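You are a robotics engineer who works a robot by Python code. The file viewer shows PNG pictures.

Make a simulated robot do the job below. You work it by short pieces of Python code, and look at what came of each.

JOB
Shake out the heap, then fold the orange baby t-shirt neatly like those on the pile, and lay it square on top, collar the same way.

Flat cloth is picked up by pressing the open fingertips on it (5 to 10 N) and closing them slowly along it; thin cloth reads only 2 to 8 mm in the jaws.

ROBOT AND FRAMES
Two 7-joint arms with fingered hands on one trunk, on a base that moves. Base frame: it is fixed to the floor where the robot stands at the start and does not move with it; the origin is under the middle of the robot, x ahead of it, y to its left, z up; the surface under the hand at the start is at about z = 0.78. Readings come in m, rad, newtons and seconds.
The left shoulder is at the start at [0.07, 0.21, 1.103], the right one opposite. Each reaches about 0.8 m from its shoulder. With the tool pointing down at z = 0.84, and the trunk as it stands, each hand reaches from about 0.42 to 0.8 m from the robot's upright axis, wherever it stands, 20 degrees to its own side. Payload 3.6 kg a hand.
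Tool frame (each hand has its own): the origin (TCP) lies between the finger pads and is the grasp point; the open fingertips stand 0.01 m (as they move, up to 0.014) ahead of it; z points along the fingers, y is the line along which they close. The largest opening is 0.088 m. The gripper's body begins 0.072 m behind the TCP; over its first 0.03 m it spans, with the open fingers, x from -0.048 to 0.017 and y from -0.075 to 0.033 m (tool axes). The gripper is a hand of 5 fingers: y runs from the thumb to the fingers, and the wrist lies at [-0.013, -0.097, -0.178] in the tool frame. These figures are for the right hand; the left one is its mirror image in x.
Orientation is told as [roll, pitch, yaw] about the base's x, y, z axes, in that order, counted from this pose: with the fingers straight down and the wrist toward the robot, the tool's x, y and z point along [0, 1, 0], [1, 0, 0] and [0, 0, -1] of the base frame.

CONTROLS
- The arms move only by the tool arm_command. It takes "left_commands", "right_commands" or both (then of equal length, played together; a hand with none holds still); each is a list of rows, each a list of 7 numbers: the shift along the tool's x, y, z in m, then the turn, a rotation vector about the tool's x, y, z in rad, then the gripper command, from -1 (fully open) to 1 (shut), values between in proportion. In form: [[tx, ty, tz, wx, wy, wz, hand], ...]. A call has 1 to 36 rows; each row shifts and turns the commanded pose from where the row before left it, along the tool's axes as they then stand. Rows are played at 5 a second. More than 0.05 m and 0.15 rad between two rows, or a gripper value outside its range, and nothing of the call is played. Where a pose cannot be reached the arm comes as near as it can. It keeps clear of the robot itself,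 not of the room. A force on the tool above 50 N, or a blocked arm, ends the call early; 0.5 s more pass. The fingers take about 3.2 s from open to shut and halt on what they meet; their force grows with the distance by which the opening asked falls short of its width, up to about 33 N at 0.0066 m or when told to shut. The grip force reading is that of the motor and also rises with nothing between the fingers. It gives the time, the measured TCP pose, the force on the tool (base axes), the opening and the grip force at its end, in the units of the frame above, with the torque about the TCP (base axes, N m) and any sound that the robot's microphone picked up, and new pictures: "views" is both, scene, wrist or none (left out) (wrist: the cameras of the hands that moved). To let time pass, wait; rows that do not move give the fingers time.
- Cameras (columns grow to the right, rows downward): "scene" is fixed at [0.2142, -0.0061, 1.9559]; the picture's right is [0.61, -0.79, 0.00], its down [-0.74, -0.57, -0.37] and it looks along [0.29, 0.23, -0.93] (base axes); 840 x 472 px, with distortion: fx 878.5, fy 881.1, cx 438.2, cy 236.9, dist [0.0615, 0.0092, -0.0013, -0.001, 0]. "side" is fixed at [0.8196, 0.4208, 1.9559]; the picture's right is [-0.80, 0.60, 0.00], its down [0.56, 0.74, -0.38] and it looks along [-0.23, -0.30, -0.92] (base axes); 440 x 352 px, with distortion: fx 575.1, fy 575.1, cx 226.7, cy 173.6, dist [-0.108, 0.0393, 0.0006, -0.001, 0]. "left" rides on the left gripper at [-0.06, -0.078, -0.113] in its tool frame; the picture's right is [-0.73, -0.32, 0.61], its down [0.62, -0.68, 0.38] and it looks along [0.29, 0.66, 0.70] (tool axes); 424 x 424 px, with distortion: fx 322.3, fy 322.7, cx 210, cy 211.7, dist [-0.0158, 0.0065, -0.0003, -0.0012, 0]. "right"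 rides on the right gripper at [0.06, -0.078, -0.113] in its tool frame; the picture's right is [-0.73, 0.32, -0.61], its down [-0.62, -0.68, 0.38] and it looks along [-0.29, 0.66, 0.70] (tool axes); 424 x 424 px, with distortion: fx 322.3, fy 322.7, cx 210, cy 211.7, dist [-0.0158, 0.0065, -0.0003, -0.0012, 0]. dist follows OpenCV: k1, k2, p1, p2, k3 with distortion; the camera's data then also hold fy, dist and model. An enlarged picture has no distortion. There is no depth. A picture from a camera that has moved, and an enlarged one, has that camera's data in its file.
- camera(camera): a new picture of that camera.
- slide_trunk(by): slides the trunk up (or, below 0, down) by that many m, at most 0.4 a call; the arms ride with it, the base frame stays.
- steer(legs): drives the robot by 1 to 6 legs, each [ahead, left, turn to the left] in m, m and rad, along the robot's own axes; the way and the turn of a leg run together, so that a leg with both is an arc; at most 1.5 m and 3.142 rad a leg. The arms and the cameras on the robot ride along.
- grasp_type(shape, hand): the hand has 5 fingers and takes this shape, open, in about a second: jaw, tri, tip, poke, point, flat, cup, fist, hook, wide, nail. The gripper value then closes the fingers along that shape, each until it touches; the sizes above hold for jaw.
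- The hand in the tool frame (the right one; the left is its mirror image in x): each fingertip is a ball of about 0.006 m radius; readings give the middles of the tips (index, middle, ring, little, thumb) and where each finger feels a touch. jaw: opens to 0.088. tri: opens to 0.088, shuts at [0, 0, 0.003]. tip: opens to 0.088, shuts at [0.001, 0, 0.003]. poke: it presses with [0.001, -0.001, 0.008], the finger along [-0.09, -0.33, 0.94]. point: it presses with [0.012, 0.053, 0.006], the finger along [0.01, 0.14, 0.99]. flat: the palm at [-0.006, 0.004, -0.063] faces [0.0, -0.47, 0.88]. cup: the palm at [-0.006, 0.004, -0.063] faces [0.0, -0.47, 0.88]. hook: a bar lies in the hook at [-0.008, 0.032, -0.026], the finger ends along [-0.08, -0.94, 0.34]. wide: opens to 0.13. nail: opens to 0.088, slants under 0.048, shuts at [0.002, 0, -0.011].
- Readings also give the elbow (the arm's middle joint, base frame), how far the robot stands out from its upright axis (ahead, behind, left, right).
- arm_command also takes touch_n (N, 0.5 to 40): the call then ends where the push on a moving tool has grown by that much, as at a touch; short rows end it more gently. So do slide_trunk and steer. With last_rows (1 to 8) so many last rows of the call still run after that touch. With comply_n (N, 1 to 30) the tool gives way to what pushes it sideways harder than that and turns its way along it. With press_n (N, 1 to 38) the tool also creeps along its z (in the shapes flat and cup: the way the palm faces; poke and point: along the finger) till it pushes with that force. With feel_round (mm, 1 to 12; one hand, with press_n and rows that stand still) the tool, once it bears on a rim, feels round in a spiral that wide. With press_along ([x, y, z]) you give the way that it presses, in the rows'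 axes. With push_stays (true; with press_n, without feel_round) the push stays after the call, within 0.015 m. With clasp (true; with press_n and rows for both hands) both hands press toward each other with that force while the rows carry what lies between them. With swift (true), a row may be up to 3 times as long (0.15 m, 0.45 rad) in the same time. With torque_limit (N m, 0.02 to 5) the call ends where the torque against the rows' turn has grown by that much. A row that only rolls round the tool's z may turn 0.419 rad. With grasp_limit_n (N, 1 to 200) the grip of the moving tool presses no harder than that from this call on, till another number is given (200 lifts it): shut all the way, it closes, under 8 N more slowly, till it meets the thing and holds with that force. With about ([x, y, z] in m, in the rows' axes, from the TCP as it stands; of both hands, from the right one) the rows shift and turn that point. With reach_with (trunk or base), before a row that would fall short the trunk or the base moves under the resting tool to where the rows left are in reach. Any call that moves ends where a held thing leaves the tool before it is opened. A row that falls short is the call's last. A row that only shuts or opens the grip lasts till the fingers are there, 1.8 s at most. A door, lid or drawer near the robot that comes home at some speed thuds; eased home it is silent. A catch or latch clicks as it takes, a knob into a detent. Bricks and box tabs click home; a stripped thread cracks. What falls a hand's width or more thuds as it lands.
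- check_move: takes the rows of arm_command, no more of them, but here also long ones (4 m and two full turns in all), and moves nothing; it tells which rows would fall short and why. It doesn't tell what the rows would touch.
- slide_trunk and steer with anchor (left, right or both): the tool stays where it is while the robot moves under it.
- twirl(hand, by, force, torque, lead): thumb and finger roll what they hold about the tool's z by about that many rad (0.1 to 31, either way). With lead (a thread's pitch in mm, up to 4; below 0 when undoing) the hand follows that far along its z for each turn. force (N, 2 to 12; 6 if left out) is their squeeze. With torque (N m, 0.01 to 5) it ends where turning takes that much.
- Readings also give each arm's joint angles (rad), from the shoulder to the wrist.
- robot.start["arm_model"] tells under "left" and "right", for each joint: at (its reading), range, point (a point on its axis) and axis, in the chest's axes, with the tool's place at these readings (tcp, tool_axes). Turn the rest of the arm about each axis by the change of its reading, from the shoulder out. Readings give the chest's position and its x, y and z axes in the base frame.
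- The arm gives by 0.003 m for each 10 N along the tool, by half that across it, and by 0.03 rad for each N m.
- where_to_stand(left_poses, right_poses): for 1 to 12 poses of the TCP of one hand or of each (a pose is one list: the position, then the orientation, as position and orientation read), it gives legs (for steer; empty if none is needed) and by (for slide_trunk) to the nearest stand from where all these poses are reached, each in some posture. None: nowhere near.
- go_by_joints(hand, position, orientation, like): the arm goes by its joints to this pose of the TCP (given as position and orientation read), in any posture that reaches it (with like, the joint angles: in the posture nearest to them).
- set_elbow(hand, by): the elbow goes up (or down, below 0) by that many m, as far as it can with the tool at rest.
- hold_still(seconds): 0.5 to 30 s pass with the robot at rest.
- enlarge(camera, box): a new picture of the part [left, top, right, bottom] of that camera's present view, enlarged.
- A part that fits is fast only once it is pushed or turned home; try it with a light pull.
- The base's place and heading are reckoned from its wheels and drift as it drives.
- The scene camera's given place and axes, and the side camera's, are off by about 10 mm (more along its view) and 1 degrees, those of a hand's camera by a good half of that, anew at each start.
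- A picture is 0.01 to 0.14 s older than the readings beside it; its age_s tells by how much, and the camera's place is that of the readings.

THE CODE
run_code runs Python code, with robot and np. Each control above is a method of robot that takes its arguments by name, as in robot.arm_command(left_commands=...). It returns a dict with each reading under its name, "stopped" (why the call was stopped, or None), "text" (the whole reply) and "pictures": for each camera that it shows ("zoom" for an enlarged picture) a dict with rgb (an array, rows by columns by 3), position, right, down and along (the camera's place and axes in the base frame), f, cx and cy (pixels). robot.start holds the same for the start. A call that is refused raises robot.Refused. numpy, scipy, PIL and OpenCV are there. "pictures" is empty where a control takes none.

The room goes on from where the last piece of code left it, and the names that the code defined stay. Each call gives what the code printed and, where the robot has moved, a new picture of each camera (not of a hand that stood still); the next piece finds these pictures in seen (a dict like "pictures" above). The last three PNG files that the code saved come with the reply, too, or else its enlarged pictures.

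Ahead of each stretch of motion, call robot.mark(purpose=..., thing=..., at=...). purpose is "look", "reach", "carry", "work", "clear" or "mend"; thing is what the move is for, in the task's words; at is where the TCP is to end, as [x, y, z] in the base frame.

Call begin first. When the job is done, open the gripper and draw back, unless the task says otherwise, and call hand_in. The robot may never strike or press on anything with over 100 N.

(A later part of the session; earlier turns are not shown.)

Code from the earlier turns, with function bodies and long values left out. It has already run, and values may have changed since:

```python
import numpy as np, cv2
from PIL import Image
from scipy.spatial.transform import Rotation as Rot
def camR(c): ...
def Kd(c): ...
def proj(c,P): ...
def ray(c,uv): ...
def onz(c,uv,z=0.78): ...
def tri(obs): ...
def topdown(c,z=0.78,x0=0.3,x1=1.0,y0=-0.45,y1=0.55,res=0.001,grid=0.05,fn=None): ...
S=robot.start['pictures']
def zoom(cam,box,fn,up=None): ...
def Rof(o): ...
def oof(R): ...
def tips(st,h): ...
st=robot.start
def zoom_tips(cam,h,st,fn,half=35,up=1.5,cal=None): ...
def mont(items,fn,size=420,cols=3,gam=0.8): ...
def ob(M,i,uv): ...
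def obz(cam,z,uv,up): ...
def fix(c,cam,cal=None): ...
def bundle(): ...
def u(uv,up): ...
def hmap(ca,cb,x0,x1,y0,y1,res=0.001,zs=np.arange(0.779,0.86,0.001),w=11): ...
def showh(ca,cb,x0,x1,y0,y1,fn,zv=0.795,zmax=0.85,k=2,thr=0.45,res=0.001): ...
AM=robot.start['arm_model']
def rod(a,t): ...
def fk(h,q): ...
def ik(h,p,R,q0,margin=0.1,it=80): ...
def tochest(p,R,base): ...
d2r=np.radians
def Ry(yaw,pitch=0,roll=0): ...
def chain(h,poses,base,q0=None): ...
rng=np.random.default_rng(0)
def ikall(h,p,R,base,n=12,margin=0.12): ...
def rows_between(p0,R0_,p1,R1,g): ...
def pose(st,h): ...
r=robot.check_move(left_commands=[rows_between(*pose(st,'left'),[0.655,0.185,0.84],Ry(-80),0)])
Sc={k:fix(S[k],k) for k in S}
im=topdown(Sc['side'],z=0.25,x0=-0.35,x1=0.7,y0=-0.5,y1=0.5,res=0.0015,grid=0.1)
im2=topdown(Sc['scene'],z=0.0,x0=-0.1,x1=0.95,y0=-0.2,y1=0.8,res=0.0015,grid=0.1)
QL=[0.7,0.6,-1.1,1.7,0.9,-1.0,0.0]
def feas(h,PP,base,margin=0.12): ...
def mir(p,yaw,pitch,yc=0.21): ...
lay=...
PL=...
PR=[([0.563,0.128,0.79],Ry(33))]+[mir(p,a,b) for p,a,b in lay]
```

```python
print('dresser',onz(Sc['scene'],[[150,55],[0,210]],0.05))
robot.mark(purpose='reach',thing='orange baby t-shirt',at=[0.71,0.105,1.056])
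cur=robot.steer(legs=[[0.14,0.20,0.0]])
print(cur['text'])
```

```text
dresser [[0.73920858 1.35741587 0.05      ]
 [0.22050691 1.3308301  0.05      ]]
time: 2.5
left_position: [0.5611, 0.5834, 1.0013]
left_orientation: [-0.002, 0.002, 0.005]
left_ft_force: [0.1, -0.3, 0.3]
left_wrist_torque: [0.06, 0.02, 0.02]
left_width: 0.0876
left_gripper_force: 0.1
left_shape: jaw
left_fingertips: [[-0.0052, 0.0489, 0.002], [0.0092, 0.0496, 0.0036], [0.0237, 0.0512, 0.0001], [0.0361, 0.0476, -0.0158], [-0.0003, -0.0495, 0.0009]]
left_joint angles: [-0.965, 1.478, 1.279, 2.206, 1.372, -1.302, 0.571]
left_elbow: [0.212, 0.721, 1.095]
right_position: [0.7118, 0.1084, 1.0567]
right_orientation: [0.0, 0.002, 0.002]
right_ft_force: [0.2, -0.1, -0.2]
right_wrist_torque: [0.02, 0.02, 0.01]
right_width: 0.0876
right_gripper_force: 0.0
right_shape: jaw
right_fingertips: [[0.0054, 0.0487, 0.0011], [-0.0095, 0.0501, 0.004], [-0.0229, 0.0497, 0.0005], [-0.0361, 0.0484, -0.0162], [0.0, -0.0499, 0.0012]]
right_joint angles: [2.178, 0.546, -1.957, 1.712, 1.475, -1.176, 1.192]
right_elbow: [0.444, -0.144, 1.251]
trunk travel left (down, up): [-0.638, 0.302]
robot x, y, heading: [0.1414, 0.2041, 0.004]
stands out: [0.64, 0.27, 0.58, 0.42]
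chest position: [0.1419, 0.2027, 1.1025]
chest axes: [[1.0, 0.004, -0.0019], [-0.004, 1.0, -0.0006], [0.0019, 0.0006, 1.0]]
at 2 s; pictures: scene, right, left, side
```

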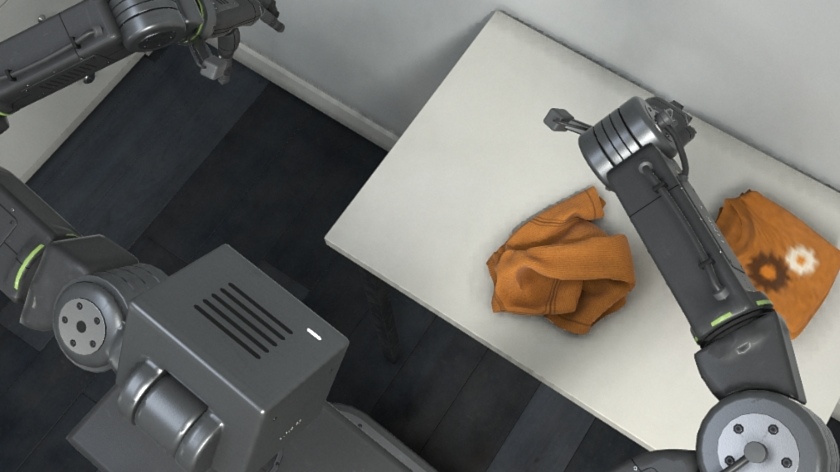

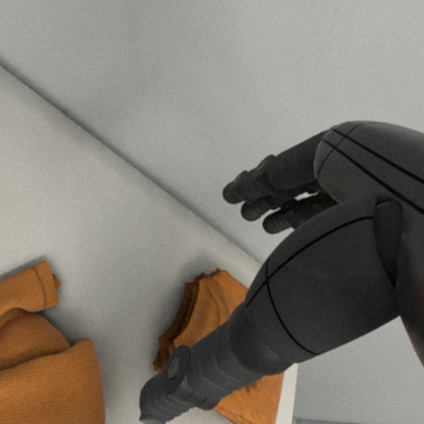

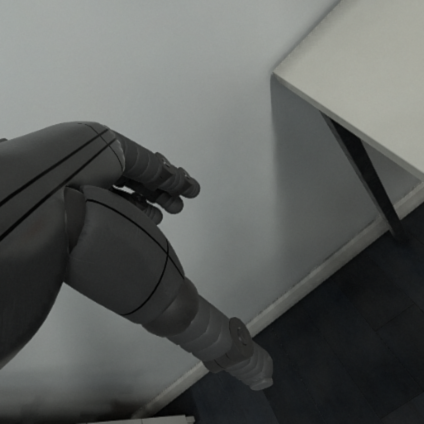

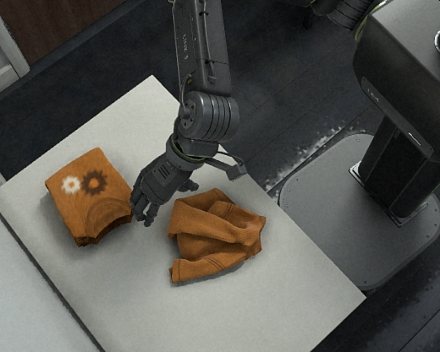

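```python
def look_at(cam,P,half,fn=None,up=1):
    c=fix(robot.camera(camera=cam)['pictures'][cam],cam); uv=proj(c,P); m=uv.mean(0); H,W=c['rgb'].shape[:2]
    box=[max(0,m[0]-half),max(0,m[1]-half),min(W,m[0]+half),min(H,m[1]+half)]
    z=fix(robot.enlarge(camera=cam,box=[int(b) for b in box])['pictures']['zoom'],cam)
    im=z['rgb'].copy(); 
    if up!=1: im=np.array(Image.fromarray(im).resize((int(im.shape[1]*up),int(im.shape[0]*up)),Image.LANCZOS))
    for p in (proj(z,P)+0.5)*up-0.5: cv2.circle(im,(int(round(p[0])),int(round(p[1]))),2,(0,0,255),-1)
    if fn: Image.fromarray(im).save(fn)
    d=np.linalg.norm(np.mean(np.atleast_2d(P),0)-z['position']); print(cam,'mm/px',round(d/z['f']/up*1000,3))
    return z,im
_,a=look_at('right',[[0.7714,0.1584,0.7919],[0.7611,0.1286,0.7893]],30)
_,b=look_at('left',[[0.9377,0.4572,0.7808]],20)
_,c=look_at('side',tips(cur,'right'),35)
Image.fromarray(np.hstack([a[:350],b[:350],c[:350]])).save('z1.png')
from scipy.interpolate import PchipInterpolator
from scipy.spatial.transform import RotationSpline
def W2G(w): return float(np.clip(1-2*w/0.088,-1,1))
GR={'left':-1.0,'right':-1.0}
def traj(h,wps,ns,st_=None,ease=True):
    """wps: list of (p,R,g); ns: rows per leg; smooth curve through them"""
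    p0,Rr=pose(st_ or cur,h)
    P=np.array([p0]+[w[0] for w in wps],float); Rs=[Rr]+[w[1] for w in wps]; G=np.array([GR[h]]+[w[2] for w in wps],float)
    V=np.array([Rot.from_matrix(R@Rr.T).as_rotvec() for R in Rs])
    T=np.r_[0,np.cumsum(ns)]; N=int(T[-1]); t=np.arange(N+1).astype(float)
    Y=np.c_[P,V]
    if ease:
        f=PchipInterpolator(np.r_[-1e3,T,N+1e3],np.vstack([Y[0],Y,Y[-1]]))
        Yt=0.6*f(t)+0.4*PchipInterpolator(T,Y)(t)
    else: Yt=np.array([np.interp(t,T,Y[:,k]) for k in range(6)]).T
    g=np.interp(t,T,G)
    return [(y[:3],Rot.from_rotvec(y[3:]).as_matrix()@Rr,float(gg)) for y,gg in zip(Yt,g)]
def torows(tr): return [[float(x) for x in rows_between(tr[i][0],tr[i][1],tr[i+1][0],tr[i+1][1],tr[i+1][2])] for i in range(len(tr)-1)]
def brief(r):
    print('t',r['time'],'stopped',r['stopped'])
    for h in('left','right'):
        if h+'_position' in r: print(h,r[h+'_position'],np.round(np.degrees(r[h+'_orientation']),1).tolist(),'F',r[h+'_ft_force'],'w',r[h+'_width'],'gf',r[h+'_gripper_force'],'q',np.round(r[h+'_joint angles'],2).tolist(),'el',r[h+'_elbow'])
    known=('time','left_','right_','trunk','robot x','stands','chest')
    for l in r['text'].split('\n'):
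        if not l.startswith(known) or 'touch' in l: print('  |',l)
def go(L=None,R=None,ns=None,check=False,ease=True,views='none',**kw):
    global cur
    a={}
    for h,w in(('left',L),('right',R)):
        if w is not None:
            rows=torows(traj(h,w,ns,ease=ease)); a[h+'_commands']=rows; A=np.array(rows)
            mx=(np.linalg.norm(A[:,:3],axis=1).max(),np.linalg.norm(A[:,3:6],axis=1).max())
            if check: print(h,'max step',np.round(mx,3))
    if check:
        print(robot.check_move(**a)['text']); return
    r=robot.arm_command(views=views,**a,**kw); cur={**cur,**r}
    for h,w in(('left',L),('right',R)):
        if w is not None: GR[h]=w[-1][2]
    brief(r); return r
eB=np.array([0.5566,0.119]); nB=np.array([0.835,0.55]); gB=eB+0.012*nB
go(R=[([gB[0],gB[1],0.83],Ry(33),W2G(0.04))],ns=[12],check=True)
for yaw in(-80,-90):
    b,s=ikall('left',[0.65,0.19,0.85],Ry(yaw),(0.142,0.203,0.004,1.1025),n=30); print(yaw,[np.round(x,1).tolist() for x in s])
```

```text
right mm/px 0.175
left mm/px 0.17
side mm/px 0.335
right max step [0.029 0.062]
every row is in reach
right fingertips at the last pose, as now bent (base frame): [[0.605, 0.156, 0.828], [0.613, 0.145, 0.827], [0.621, 0.133, 0.83], [0.626, 0.121, 0.846], [0.524, 0.098, 0.829]]
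-80 [[1.0, 0.4, -1.0, 1.6, -1.9, 1.3, 2.7], [2.0, 0.3, -2.4, 1.6, 2.7, -0.4, -1.0], [1.0, 0.4, -1.0, 1.6, 1.3, -1.3, -0.4], [1.3, 0.5, -1.4, 1.6, 1.6, -1.0, -0.4], [1.3, 0.5, -1.4, 1.6, 1.5, -1.0, -0.4], [1.2, 0.5, -1.3, 1.6, 1.5, -1.1, -0.4], [1.5, 0.5, -1.7, 1.6, -1.4, 0.8, 2.7], [1.4, 0.5, -1.6, 1.6, 1.7, -0.9, -0.4], [1.6, 0.5, -1.9, 1.6, -1.3, 0.7, 2.7], [1.0, 0.4, -1.1, 1.6, -1.8, 1.2, 2.7]]
-90 [[1.6, 0.4, -1.9, 1.5, -1.0, 0.7, 2.4], [1.1, 0.4, -1.2, 1.5, 1.5, -1.2, -0.6], [1.1, 0.4, -1.1, 1.5, 1.4, -1.3, -0.6], [2.0, 0.2, -2.4, 1.5, -0.2, 0.5, 1.8], [2.0, 0.2, -2.4, 1.5, -0.1, 0.5, 1.8], [1.1, 0.4, -1.1, 1.5, 1.5, -1.3, -0.6], [1.5, 0.4, -1.8, 1.5, -1.2, 0.8, 2.4]]
at 2 s; pictures: scene, side, z1.png
```

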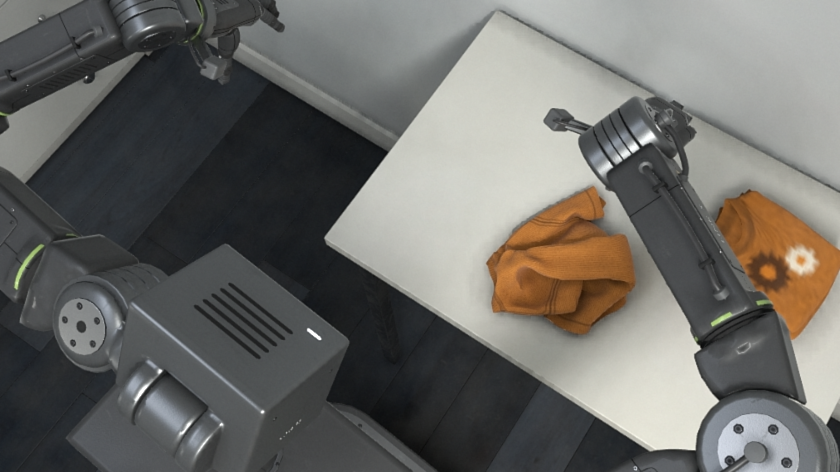

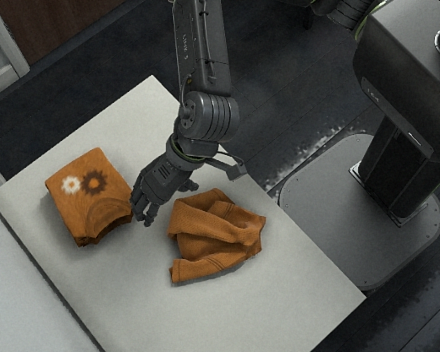

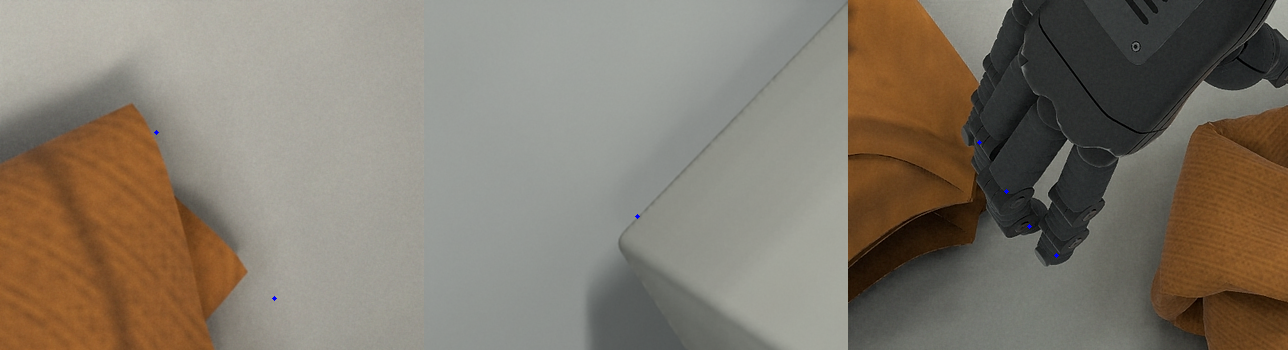

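```python
OFF=np.array([0.001,0.005,0.0])
def T(x,y,z): return np.array([x,y,z])+OFF
def fixw(c,cam):
    d=fix(c,cam)
    if cam in('left','right'): d['position']=d['position']-OFF
    return d
pB=T(gB[0],gB[1],0.835)
robot.mark(purpose='reach',thing='orange baby t-shirt, near shoulder',at=list(pB))
go(R=[(pB,Ry(33),W2G(0.04))],ns=[12])
eA=np.array([0.648,0.203]); nA=np.array([-0.05,-1.0]); gA=eA+0.012*nA
pA=T(gA[0],gA[1]+0.015,0.87)
robot.mark(purpose='reach',thing='orange baby t-shirt, far shoulder',at=list(pA))
try:
    r=robot.go_by_joints(hand='left',position=list(pA),orientation=[0,0,d2r(-88)],like=[1.3,0.5,-1.4,1.55,1.6,-1.0,-0.5]); cur={**cur,**r}; brief(r)
except robot.Refused as e: print('refused',e)
print(cur['right_fingertips'])
```

```text
t 6.1 stopped None
left [0.5615, 0.5838, 1.0009] [-0.1, 0.1, 0.3] F [0.0, -0.4, 0.3] w 0.0876 gf 0.1 q [-0.96, 1.48, 1.28, 2.21, 1.37, -1.3, 0.57] el [0.212, 0.721, 1.095]
right [0.5675, 0.1305, 0.8353] [-0.1, 0.2, 33.0] F [0.5, 0.7, 1.0] w 0.0402 gf 0.0 q [1.81, 0.73, -2.17, 2.28, 0.7, -0.86, 1.37] el [0.454, -0.193, 1.144]
  | right joints allow a turn about the tool's z of: [2.269, -0.524]
t 10.3 stopped None
left [0.6486, 0.2112, 0.8695] [0.0, -0.2, -87.9] F [-0.2, -0.4, 0.0] w 0.0876 gf 0.1 q [1.31, 0.53, -1.37, 1.59, 1.68, -1.08, -0.58] el [0.48, 0.544, 1.035]
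right [0.5675, 0.1295, 0.8353] [-0.1, 0.2, 32.9] F [0.8, 0.7, 0.7] w 0.0402 gf 0.1 q [1.81, 0.73, -2.17, 2.28, 0.7, -0.86, 1.37] el [0.453, -0.193, 1.144]
[[0.0046, 0.0263, 0.0028], [-0.0094, 0.0263, 0.0034], [-0.0221, 0.0262, 0.0003], [-0.0358, 0.0289, -0.011], [-0.0001, -0.0262, 0.0019]]
at 10 s; pictures: scene, right, left, side
```

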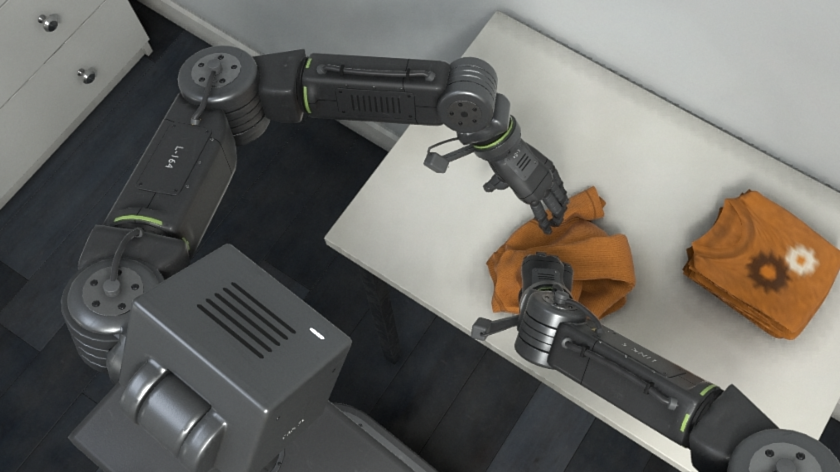

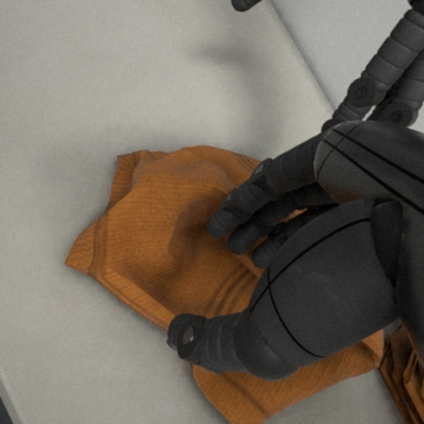

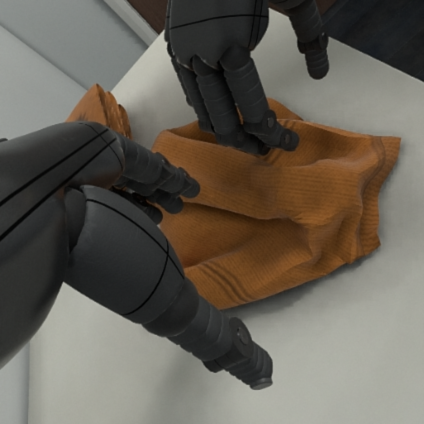

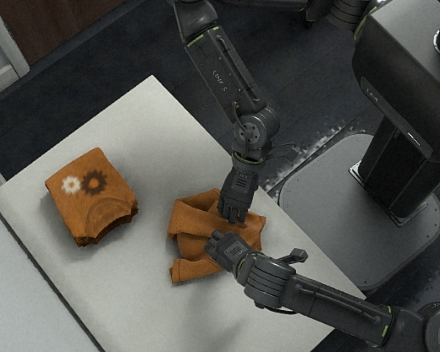

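```python
def plan_tips(h,p,R,w):
    s=1 if h=='right' else -1; a=w/2+0.006
    Tt=np.array([[0.005*s,a,0.003],[-0.009*s,a,0.003],[-0.0225*s,a,0.0],[0,-a,0.002]])
    return np.array(p)+Tt@R.T
def overlay(c,pts,up=2,col=(0,255,255),im=None):
    if im is None: im=np.array(Image.fromarray(c['rgb']).resize((int(c['rgb'].shape[1]*up),int(c['rgb'].shape[0]*up)),Image.LANCZOS))
    for p in (proj(c,pts)+0.5)*up-0.5: cv2.circle(im,(int(round(p[0])),int(round(p[1]))),3,col,-1)
    return im
LM=[[0.5293,0.1606,0.7853],[0.5816,0.2121,0.7853],[0.5723,0.0959,0.796]]
ims=[]
for h in('left','right'):
    c=fixw(seen[h],h)
    im=overlay(c,LM,col=(0,0,255))
    im=overlay(c,plan_tips('right',[gB[0],gB[1],0.791],Ry(33),0.04),im=im)
    im=overlay(c,plan_tips('left',[gA[0],gA[1],0.791],Ry(-88),0.04),im=im,col=(0,255,0))
    ims.append(im)
Image.fromarray(np.hstack(ims)).save('z1.png')
z=zoom('right',[60,200,280,420],'z2.png',2)
```

```text
at 10 s; pictures: z1.png, z2.png
```

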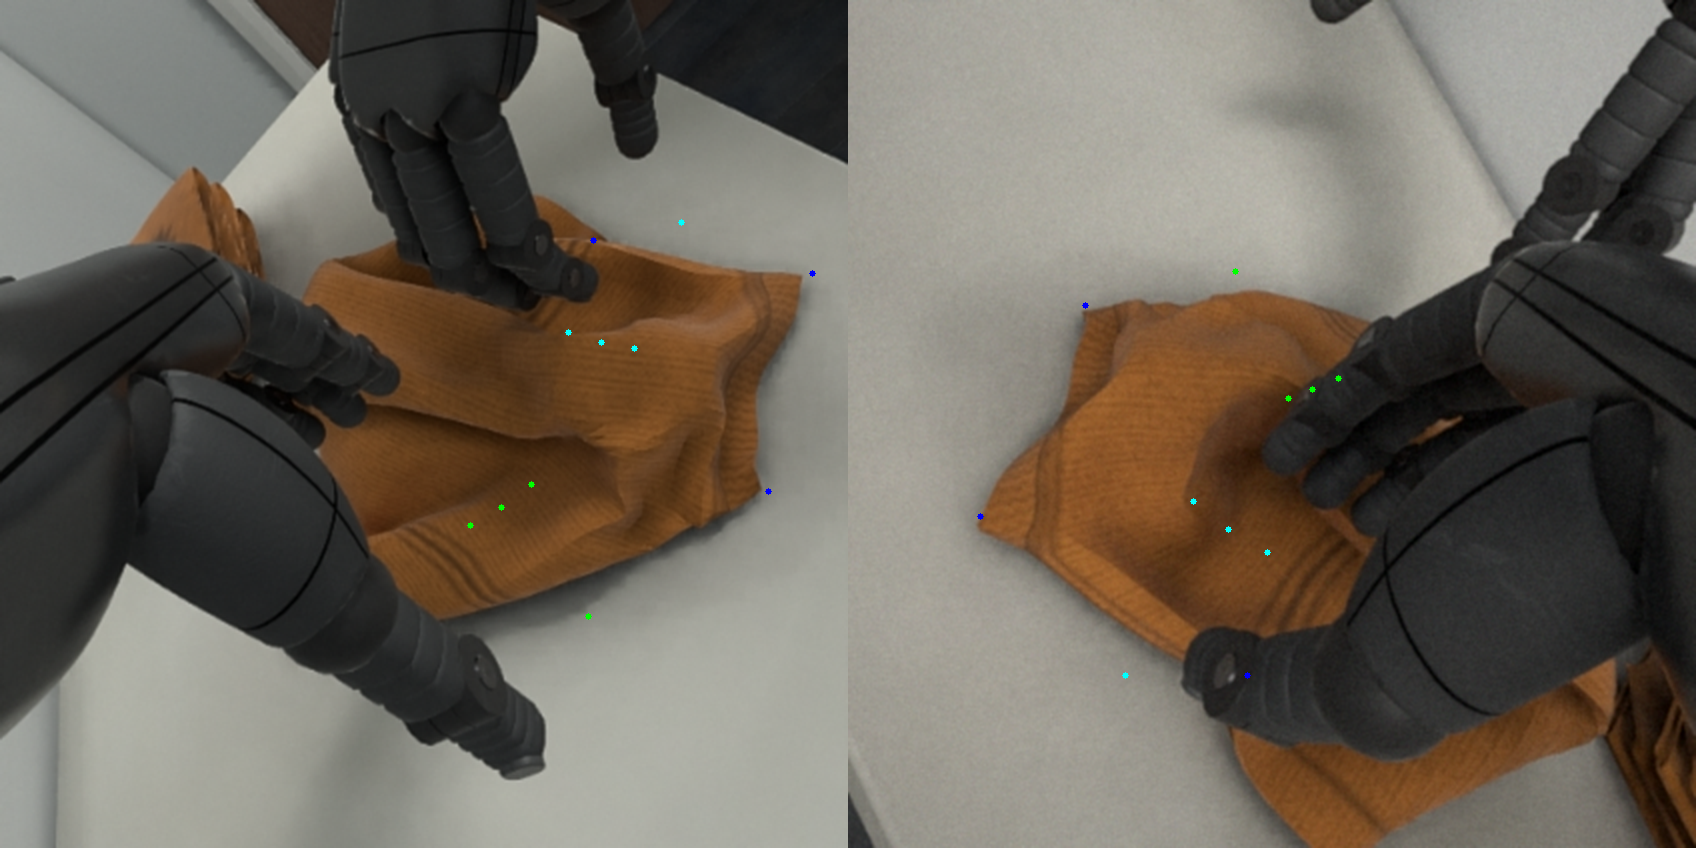

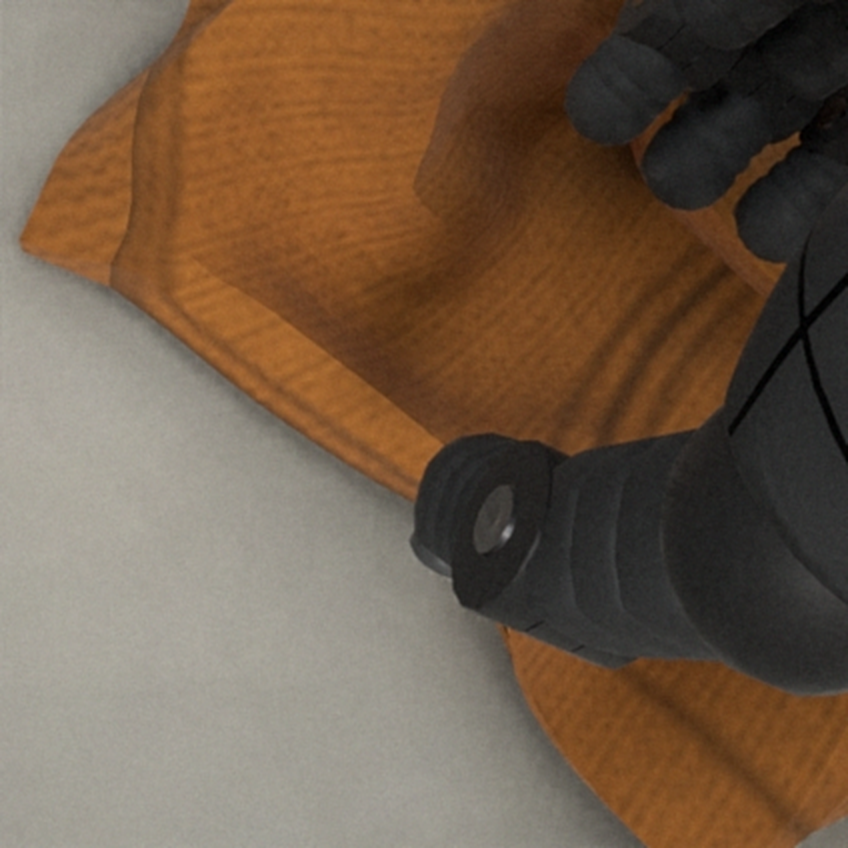

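```python
gB=eB+0.006*nB; gA=eA+0.008*nA
pB=T(gB[0],gB[1],0.796); pA=T(gA[0],gA[1],0.796)
robot.mark(purpose='reach',thing='orange baby t-shirt, both shoulders',at=list(pA))
go(L=[(pA+[0,0,0.03],Ry(-88),W2G(0.04)),(pA,Ry(-88),W2G(0.036))],R=[(pB+[0,0,0.022],Ry(33),W2G(0.034)),(pB,Ry(33),W2G(0.034))],ns=[6,5])
def still(hs,gs,**kw):
    global cur
    a={h+'_commands':[[0,0,0,0,0,0,float(g)] for g in gs[h]] for h in hs}
    r=robot.arm_command(views='none',**a,**kw); cur={**cur,**r}
    for h in hs: GR[h]=float(gs[h][-1])
    brief(r); return r
r=still(['left','right'],{h:[GR[h]]*5 for h in GR},press_n=6)
print(r['text'])
```

```text
t 13.8 stopped None
left [0.6485, 0.2002, 0.7963] [-0.1, 0.4, -87.9] F [-0.4, -0.1, 0.6] w 0.0363 gf 0.1 q [1.18, 0.47, -1.41, 1.5, 1.6, -0.99, -0.65] el [0.476, 0.527, 0.999]
right [0.562, 0.1282, 0.7964] [0.0, -0.3, 32.9] F [0.2, 0.0, 0.6] w 0.0339 gf 0.1 q [1.67, 0.73, -2.17, 2.25, 0.54, -0.87, 1.42] el [0.457, -0.193, 1.111]
  | left joints allow a turn about the tool's z of: [0.873, -2.967]
  | right joints allow a turn about the tool's z of: [2.094, -0.524]
t 15.3 stopped None
left [0.6482, 0.1999, 0.7928] [0.1, 0.2, -87.9] F [-0.2, -0.5, 5.6] w 0.036 gf 0.0 q [1.18, 0.47, -1.41, 1.49, 1.6, -0.98, -0.66] el [0.475, 0.526, 0.996]
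right [0.5624, 0.1285, 0.791] [0.0, -0.5, 32.9] F [0.5, -0.6, 4.1] w 0.0336 gf 0.0 q [1.65, 0.72, -2.17, 2.24, 0.52, -0.87, 1.42] el [0.458, -0.192, 1.106]
  | left joints allow a turn about the tool's z of: [0.873, -2.967]
  | right joints allow a turn about the tool's z of: [2.094, -0.524]
time: 15.3
left_position: [0.6482, 0.1999, 0.7928]
left_orientation: [0.002, 0.004, -1.534]
left_ft_force: [-0.2, -0.5, 5.6]
left_mean force: [0.0, -0.27, 2.89]
left_wrist_torque: [-0.13, -0.04, 0.01]
left_width: 0.036
left_gripper_force: 0.0
left_shape: jaw
left_fingertips: [[-0.0048, 0.0241, 0.0029], [0.0097, 0.0242, 0.0026], [0.0225, 0.0252, -0.0001], [0.0359, 0.027, -0.01], [-0.0003, -0.0248, 0.0026]]
left_joint angles: [1.176, 0.468, -1.408, 1.492, 1.595, -0.981, -0.658]
left_elbow: [0.475, 0.526, 0.996]
right_position: [0.5624, 0.1285, 0.791]
right_orientation: [0.0, -0.009, 0.574]
right_ft_force: [0.5, -0.6, 4.1]
right_mean force: [0.26, -0.17, 2.02]
right_wrist_torque: [0.05, -0.1, -0.01]
right_width: 0.0336
right_gripper_force: 0.0
right_shape: jaw
right_fingertips: [[0.0047, 0.0227, 0.0022], [-0.0087, 0.0222, 0.0032], [-0.0228, 0.0236, -0.0002], [-0.0358, 0.0254, -0.0101], [0.0, -0.0235, 0.0035]]
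right_joint angles: [1.651, 0.724, -2.169, 2.239, 0.522, -0.869, 1.421]
right_elbow: [0.458, -0.192, 1.106]
left joints allow a turn about the tool's z of: [0.873, -2.967]
right joints allow a turn about the tool's z of: [2.094, -0.524]
trunk travel left (down, up): [-0.638, 0.302]
robot x, y, heading: [0.1414, 0.2041, 0.004]
stands out: [0.57, 0.27, 0.39, 0.47]
chest position: [0.1422, 0.2015, 1.1023]
chest axes: [[1.0, 0.0039, -0.0021], [-0.0039, 1.0, 0.0004], [0.0021, -0.0004, 1.0]]
at 15 s; pictures: scene, right, left, side
```

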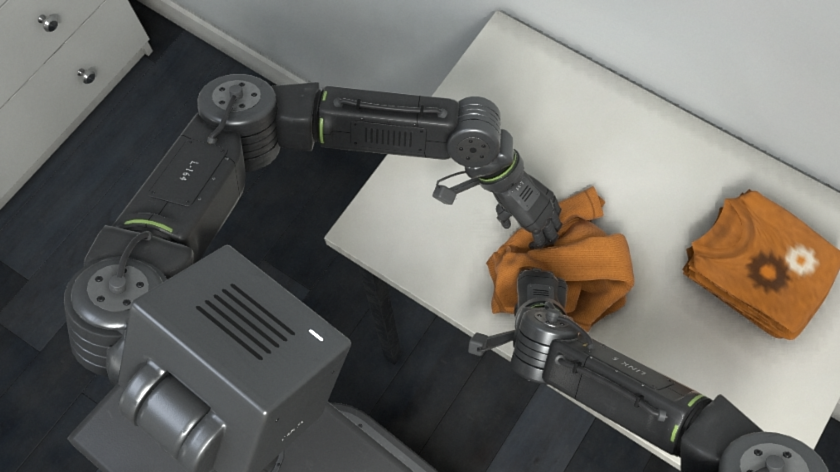

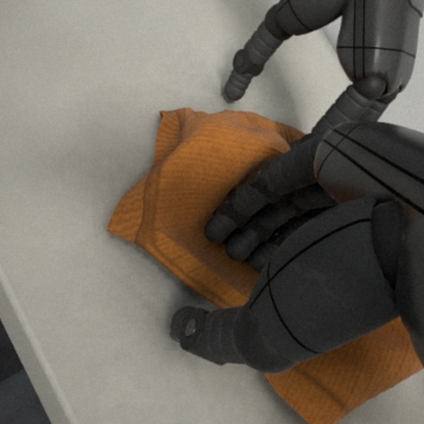

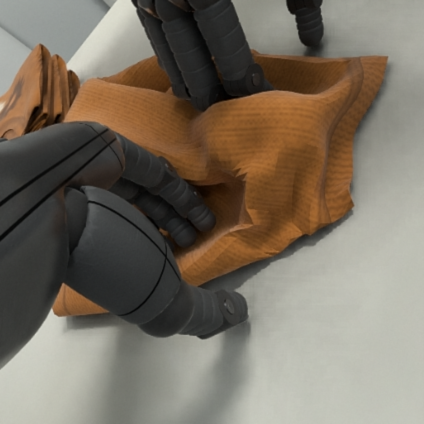

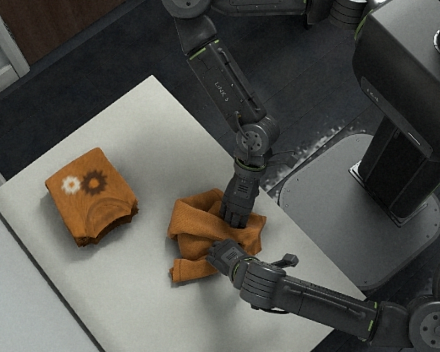

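```python
robot.mark(purpose='work',thing='orange baby t-shirt, pinch both shoulders',at=list(cur['left_position']))
def pinch(hs,n=8,hold=3,press=6,**kw):
    return still(hs,{h:list(np.linspace(GR[h],1,n+1)[1:])+[1]*hold for h in hs},press_n=press,**kw)
r=pinch(['left','right'])
print(r['left_fingertips'],r['right_fingertips'])
```

```text
t 20.0 stopped None
left [0.648, 0.2, 0.7923] [0.0, 0.3, -87.9] F [-1.4, 0.8, 7.1] w 0.0051 gf 33.3 q [1.18, 0.46, -1.41, 1.49, 1.6, -0.98, -0.66] el [0.475, 0.525, 0.996]
right [0.5621, 0.1285, 0.7908] [0.0, -0.5, 33.0] F [0.3, 0.8, 9.5] w 0.0003 gf 32.8 q [1.65, 0.73, -2.17, 2.24, 0.52, -0.86, 1.42] el [0.457, -0.193, 1.105]
  | left joints allow a turn about the tool's z of: [0.873, -2.967]
  | right joints allow a turn about the tool's z of: [2.094, -0.524]
[[-0.006, 0.011, 0.0027], [0.0104, 0.0066, 0.0018], [0.0223, 0.0054, 0.0001], [0.0351, 0.0058, -0.0099], [-0.0011, 0.0015, -0.0009]] [[0.0054, 0.0067, 0.0031], [-0.0121, 0.0042, 0.0026], [-0.0236, 0.0009, -0.0003], [-0.0355, 0.0035, -0.0102], [-0.0006, 0.0002, -0.0009]]
at 20 s; pictures: scene, right, left, side
```

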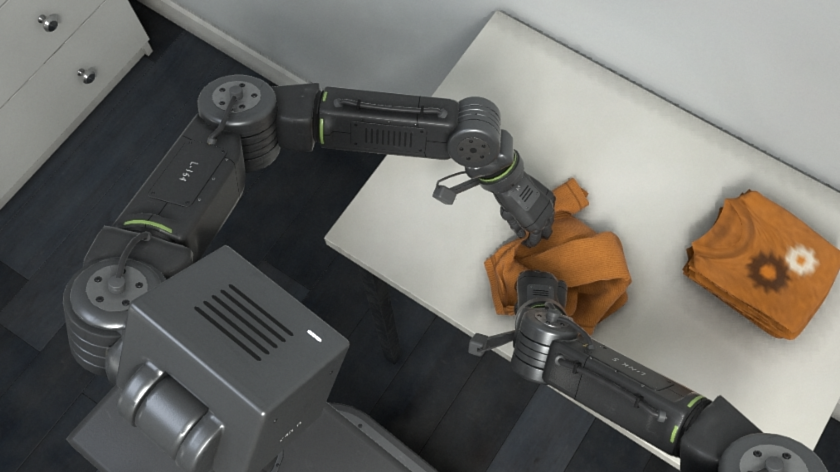

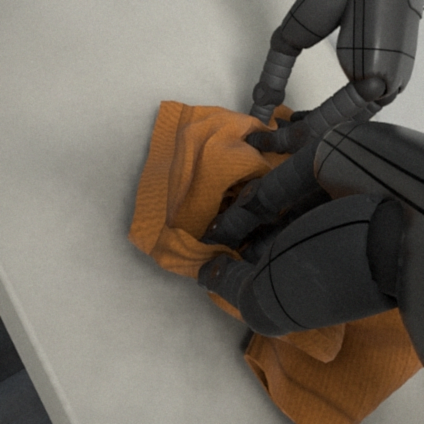

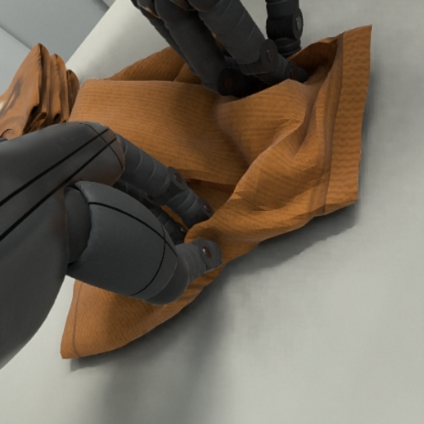

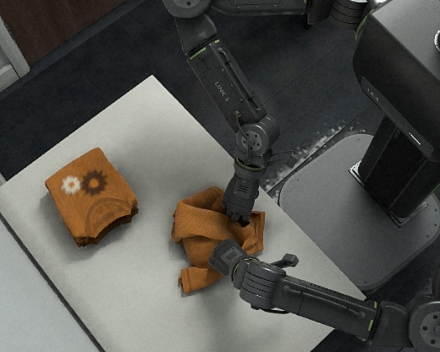

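```python
Lw=[(T(0.648,0.205,0.84),Ry(-84),1),(T(0.63,0.28,0.98),Ry(-48,-8),1)]
Rw=[(T(0.563,0.122,0.84),Ry(32),1),(T(0.59,0.125,0.98),Ry(24,-8),1)]
go(L=Lw,R=Rw,ns=[4,8],check=True)
robot.mark(purpose='work',thing='orange baby t-shirt, lift to shake out',at=list(Lw[-1][0]))
r=go(L=Lw,R=Rw,ns=[4,8])
```

```text
left max step [0.024 0.102]
right max step [0.021 0.032]
every row is in reach
left fingertips at the last pose, as now bent (base frame): [[0.635, 0.273, 0.976], [0.644, 0.287, 0.976], [0.652, 0.297, 0.978], [0.661, 0.305, 0.988], [0.632, 0.283, 0.979]]
right fingertips at the last pose, as now bent (base frame): [[0.597, 0.137, 0.975], [0.601, 0.12, 0.975], [0.602, 0.109, 0.977], [0.608, 0.097, 0.987], [0.592, 0.13, 0.978]]
t 23.1 stopped None
left [0.6314, 0.2857, 0.977] [-0.1, -8.1, -48.1] F [-0.2, -1.8, -0.8] w 0.0027 gf 33.1 q [1.41, 0.9, -1.25, 2.09, 1.3, -1.04, 0.38] el [0.42, 0.635, 1.079]
right [0.5922, 0.1302, 0.977] [-0.1, -7.5, 24.2] F [1.2, 0.9, 0.1] w 0.0003 gf 32.4 q [2.09, 0.8, -1.98, 2.34, 1.03, -1.0, 1.35] el [0.42, -0.208, 1.209]
  | left joints allow a turn about the tool's z of: [1.745, -2.618]
  | right joints allow a turn about the tool's z of: [2.443, -2.443]
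at 23 s; pictures: scene, right, left, side
```

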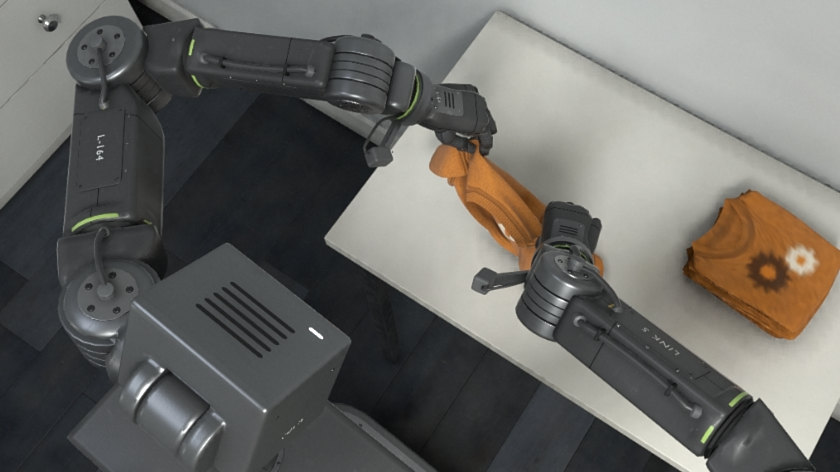

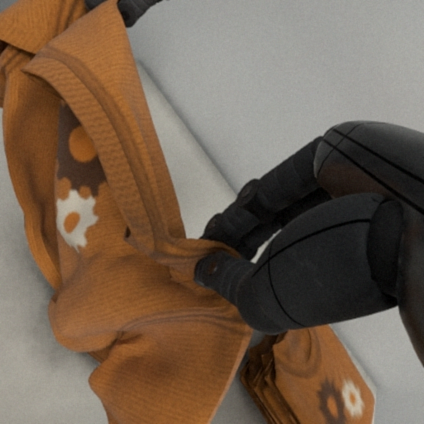

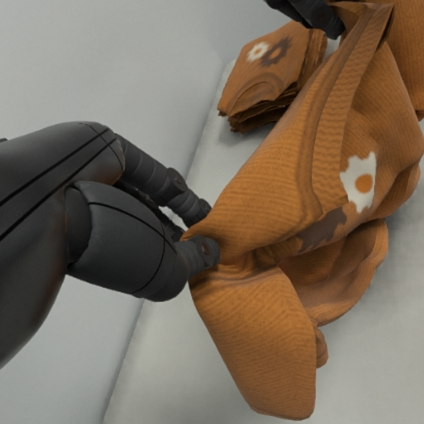

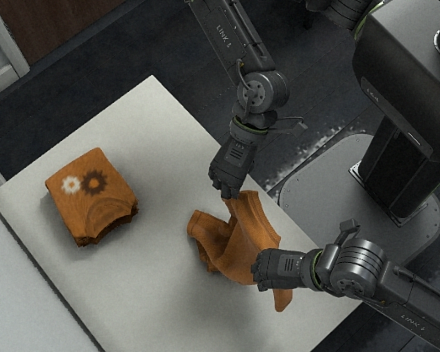

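```python
YC=0.19
Lw=[(T(0.70,YC+0.083,1.22),Ry(-18,-35),1)]
Rw=[(T(0.70,YC-0.083,1.22),Ry(18,-35),1)]
go(L=Lw,R=Rw,ns=[11],check=True)
robot.mark(purpose='work',thing='orange baby t-shirt, lift to shake out',at=list(Lw[-1][0]))
r=go(L=Lw,R=Rw,ns=[11])
```

```text
left max step [0.03  0.083]
right max step [0.031 0.058]
every row is in reach
left fingertips at the last pose, as now bent (base frame): [[0.71, 0.268, 1.224], [0.709, 0.285, 1.222], [0.711, 0.298, 1.223], [0.71, 0.311, 1.231], [0.702, 0.275, 1.224]]
right fingertips at the last pose, as now bent (base frame): [[0.707, 0.118, 1.221], [0.708, 0.106, 1.221], [0.708, 0.088, 1.221], [0.707, 0.074, 1.229], [0.7, 0.112, 1.22]]
t 27.7 stopped None
left [0.7015, 0.2775, 1.2204] [0.3, -34.9, -18.4] F [-0.1, -1.3, -2.2] w 0.0018 gf 33.1 q [1.88, 0.72, -1.24, 1.93, 0.97, -1.22, 0.98] el [0.442, 0.596, 1.187]
right [0.7007, 0.1107, 1.2199] [0.1, -35.0, 18.1] F [-1.1, 2.6, 1.3] w 0.0003 gf 32.8 q [2.34, 0.8, -1.8, 1.95, 1.11, -0.91, 1.15] el [0.385, -0.207, 1.26]
  | left joints allow a turn about the tool's z of: [1.92, -1.92]
  | right joints allow a turn about the tool's z of: [1.92, -1.92]
at 28 s; pictures: scene, right, left, side
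```

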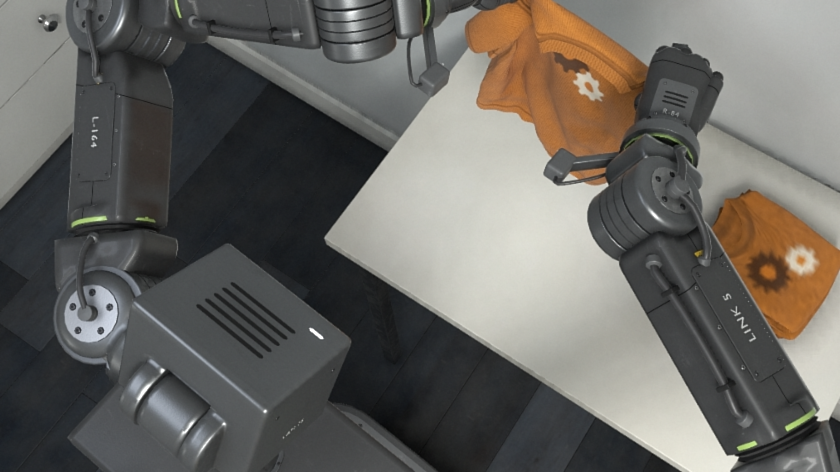

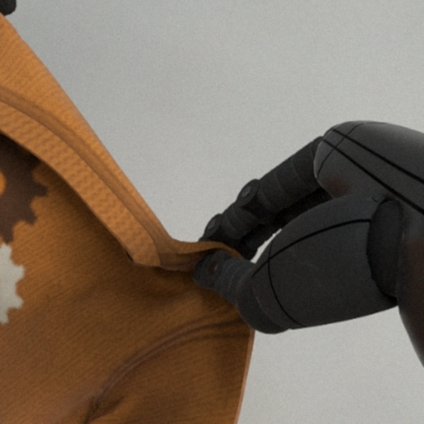

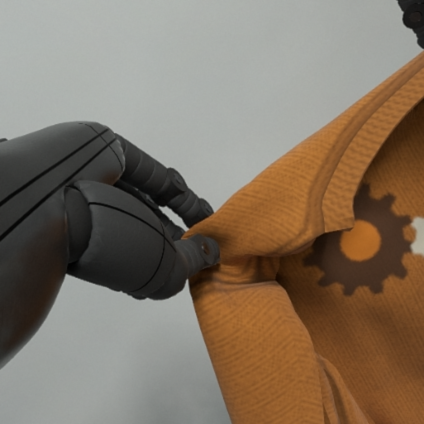

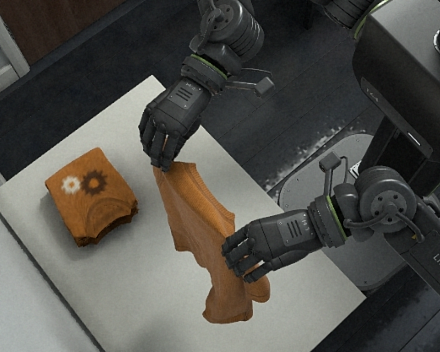

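```python
def rel_rows(h,ds,g=1.0):
    R=pose(cur,h)[1]; return [[float(x) for x in R.T@np.array(d,float)]+[0,0,0,g] for d in ds]
ds=[(0.012,0,0.05),(-0.024,0,-0.08),(0,0,0),(0.024,0,0.08),(-0.024,0,-0.08),(0,0,0),(0.012,0,0.03),(0,0,0),(0,0,0),(0,0,0),(0,0,0)]
robot.mark(purpose='work',thing='orange baby t-shirt, shake out',at=list(cur['left_position']))
r=robot.arm_command(left_commands=rel_rows('left',ds),right_commands=rel_rows('right',ds),swift=True,views='none'); cur={**cur,**r}; brief(r)
za=zoom('scene',[440,0,700,200],'z1.png',1.4)
zb=zoom('side',[130,140,300,340],'z2.png',2.2)
```

```text
t 30.2 stopped None
left [0.7011, 0.277, 1.22] [0.3, -34.9, -18.5] F [-0.2, -1.5, -1.5] w 0.0018 gf 32.8 q [1.88, 0.72, -1.23, 1.93, 0.97, -1.22, 0.98] el [0.442, 0.596, 1.187]
right [0.7004, 0.1107, 1.2198] [0.1, -35.0, 18.0] F [-1.5, 2.6, 0.3] w 0.0003 gf 33.2 q [2.34, 0.8, -1.81, 1.95, 1.11, -0.91, 1.16] el [0.384, -0.207, 1.261]
  | left joints allow a turn about the tool's z of: [1.92, -1.92]
  | right joints allow a turn about the tool's z of: [1.92, -1.92]
at 31 s; pictures: scene, side, z1.png, z2.png
```

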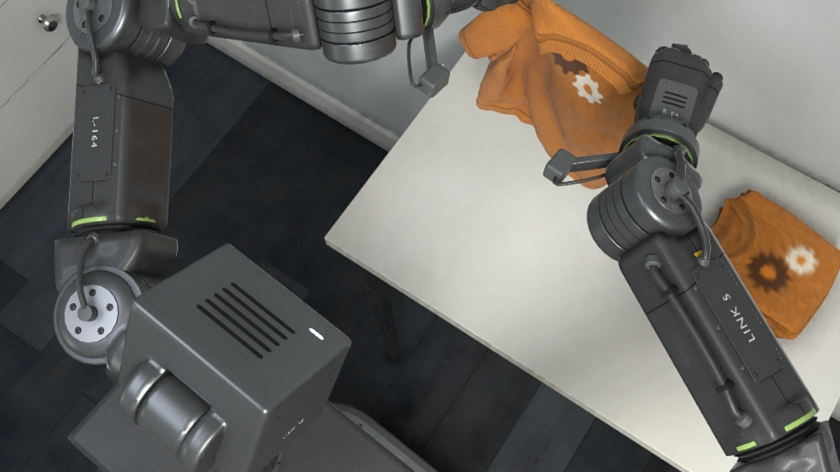

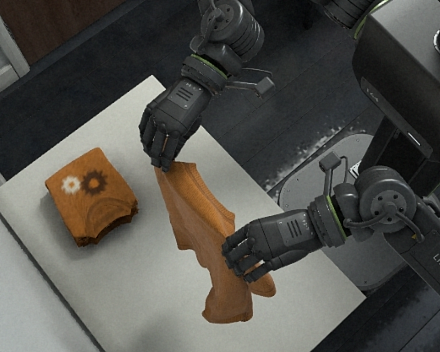

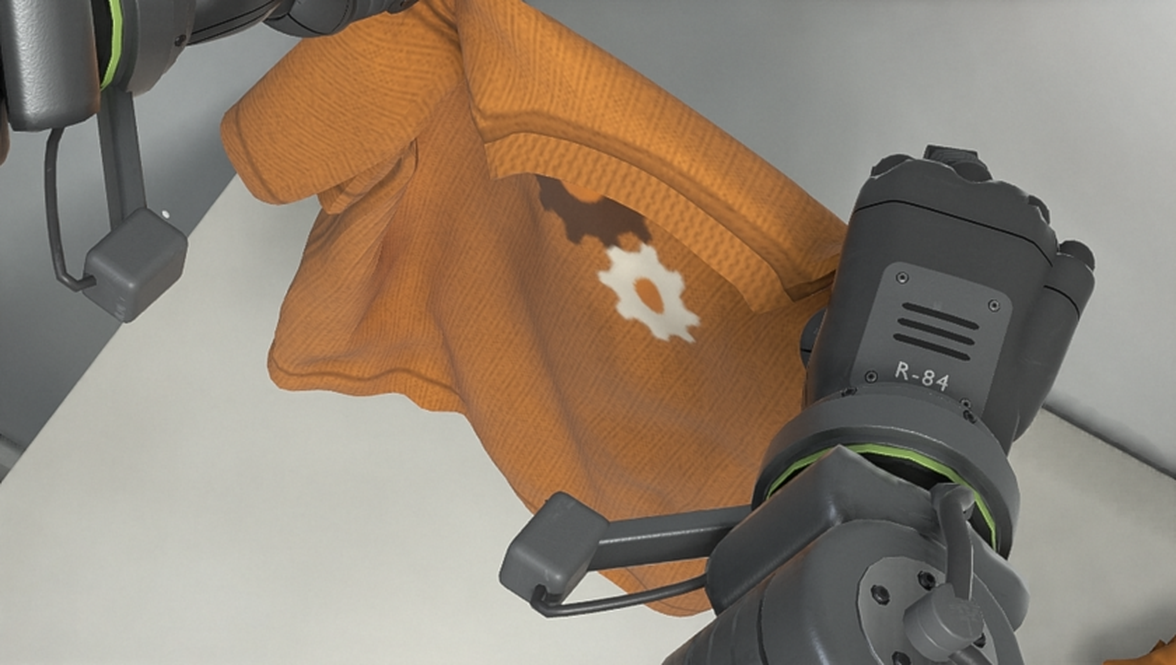

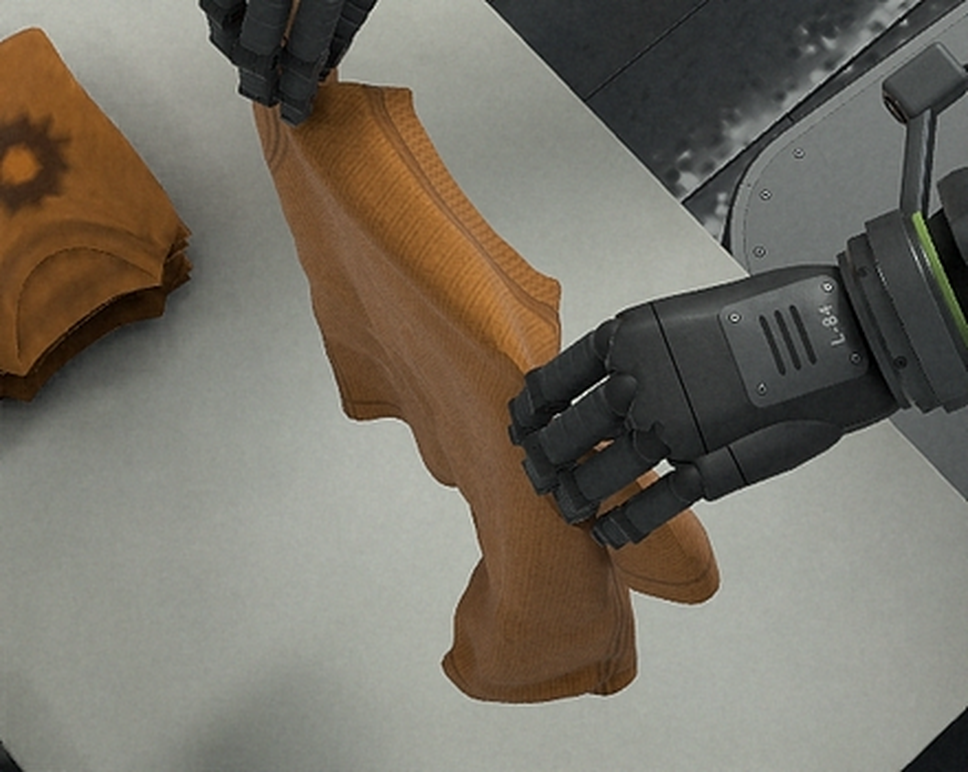

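```python
ca,cb=fix(za,'scene'),fix(zb,'side')
for n,a,b in [('hem left',(272,372),(610,693)),('hem left2',(272,372),(447,668)),('cuff left',(250,190),(705,598)),('collar L',(492,178),(558,280)),('collar R',(752,313),(411,90)),('hem right',(690,615),(348,417))]:
    print(n,tri([(ca,u(a,1.4)),(cb,u(b,2.2))]))
def both(pts,hw=0.083,yc=0.19):
    return dict(L=[(T(x,yc+hw_,z),Ry(-yw,pt),g) for x,z,yw,pt,hw_,g in pts],R=[(T(x,yc-hw_,z),Ry(yw,pt),g) for x,z,yw,pt,hw_,g in pts])
W=both([(0.86,1.15,15,-40,0.083,1),(0.84,1.08,15,-38,0.083,1),(0.70,0.94,16,-30,0.083,1),(0.58,0.85,18,-22,0.083,1)])
go(**W,ns=[8,5,10,9],check=True)
```

```text
hem left (array([0.7058576 , 0.32531873, 0.91865453]), [np.float64(0.004), np.float64(0.004)])
hem left2 (array([0.7340951 , 0.29895041, 0.91580514]), [np.float64(0.0421), np.float64(0.0421)])
cuff left (array([0.67587258, 0.327885  , 1.08559979]), [np.float64(0.0039), np.float64(0.0039)])
collar L (array([0.66383824, 0.22311424, 1.20450664]), [np.float64(0.0017), np.float64(0.0017)])
collar R (array([0.66541423, 0.13373369, 1.21534177]), [np.float64(0.0008), np.float64(0.0008)])
hem right (array([0.72754525, 0.13648088, 0.89733987]), [np.float64(0.0007), np.float64(0.0007)])
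left max step [0.028 0.019]
right max step [0.029 0.019]
every row is in reach
left fingertips at the last pose, as now bent (base frame): [[0.591, 0.267, 0.851], [0.59, 0.284, 0.851], [0.591, 0.298, 0.852], [0.592, 0.31, 0.861], [0.584, 0.275, 0.854]]
right fingertips at the last pose, as now bent (base frame): [[0.588, 0.121, 0.849], [0.59, 0.109, 0.85], [0.59, 0.091, 0.85], [0.591, 0.078, 0.86], [0.581, 0.115, 0.85]]
at 32 s; pictures: scene, side
```

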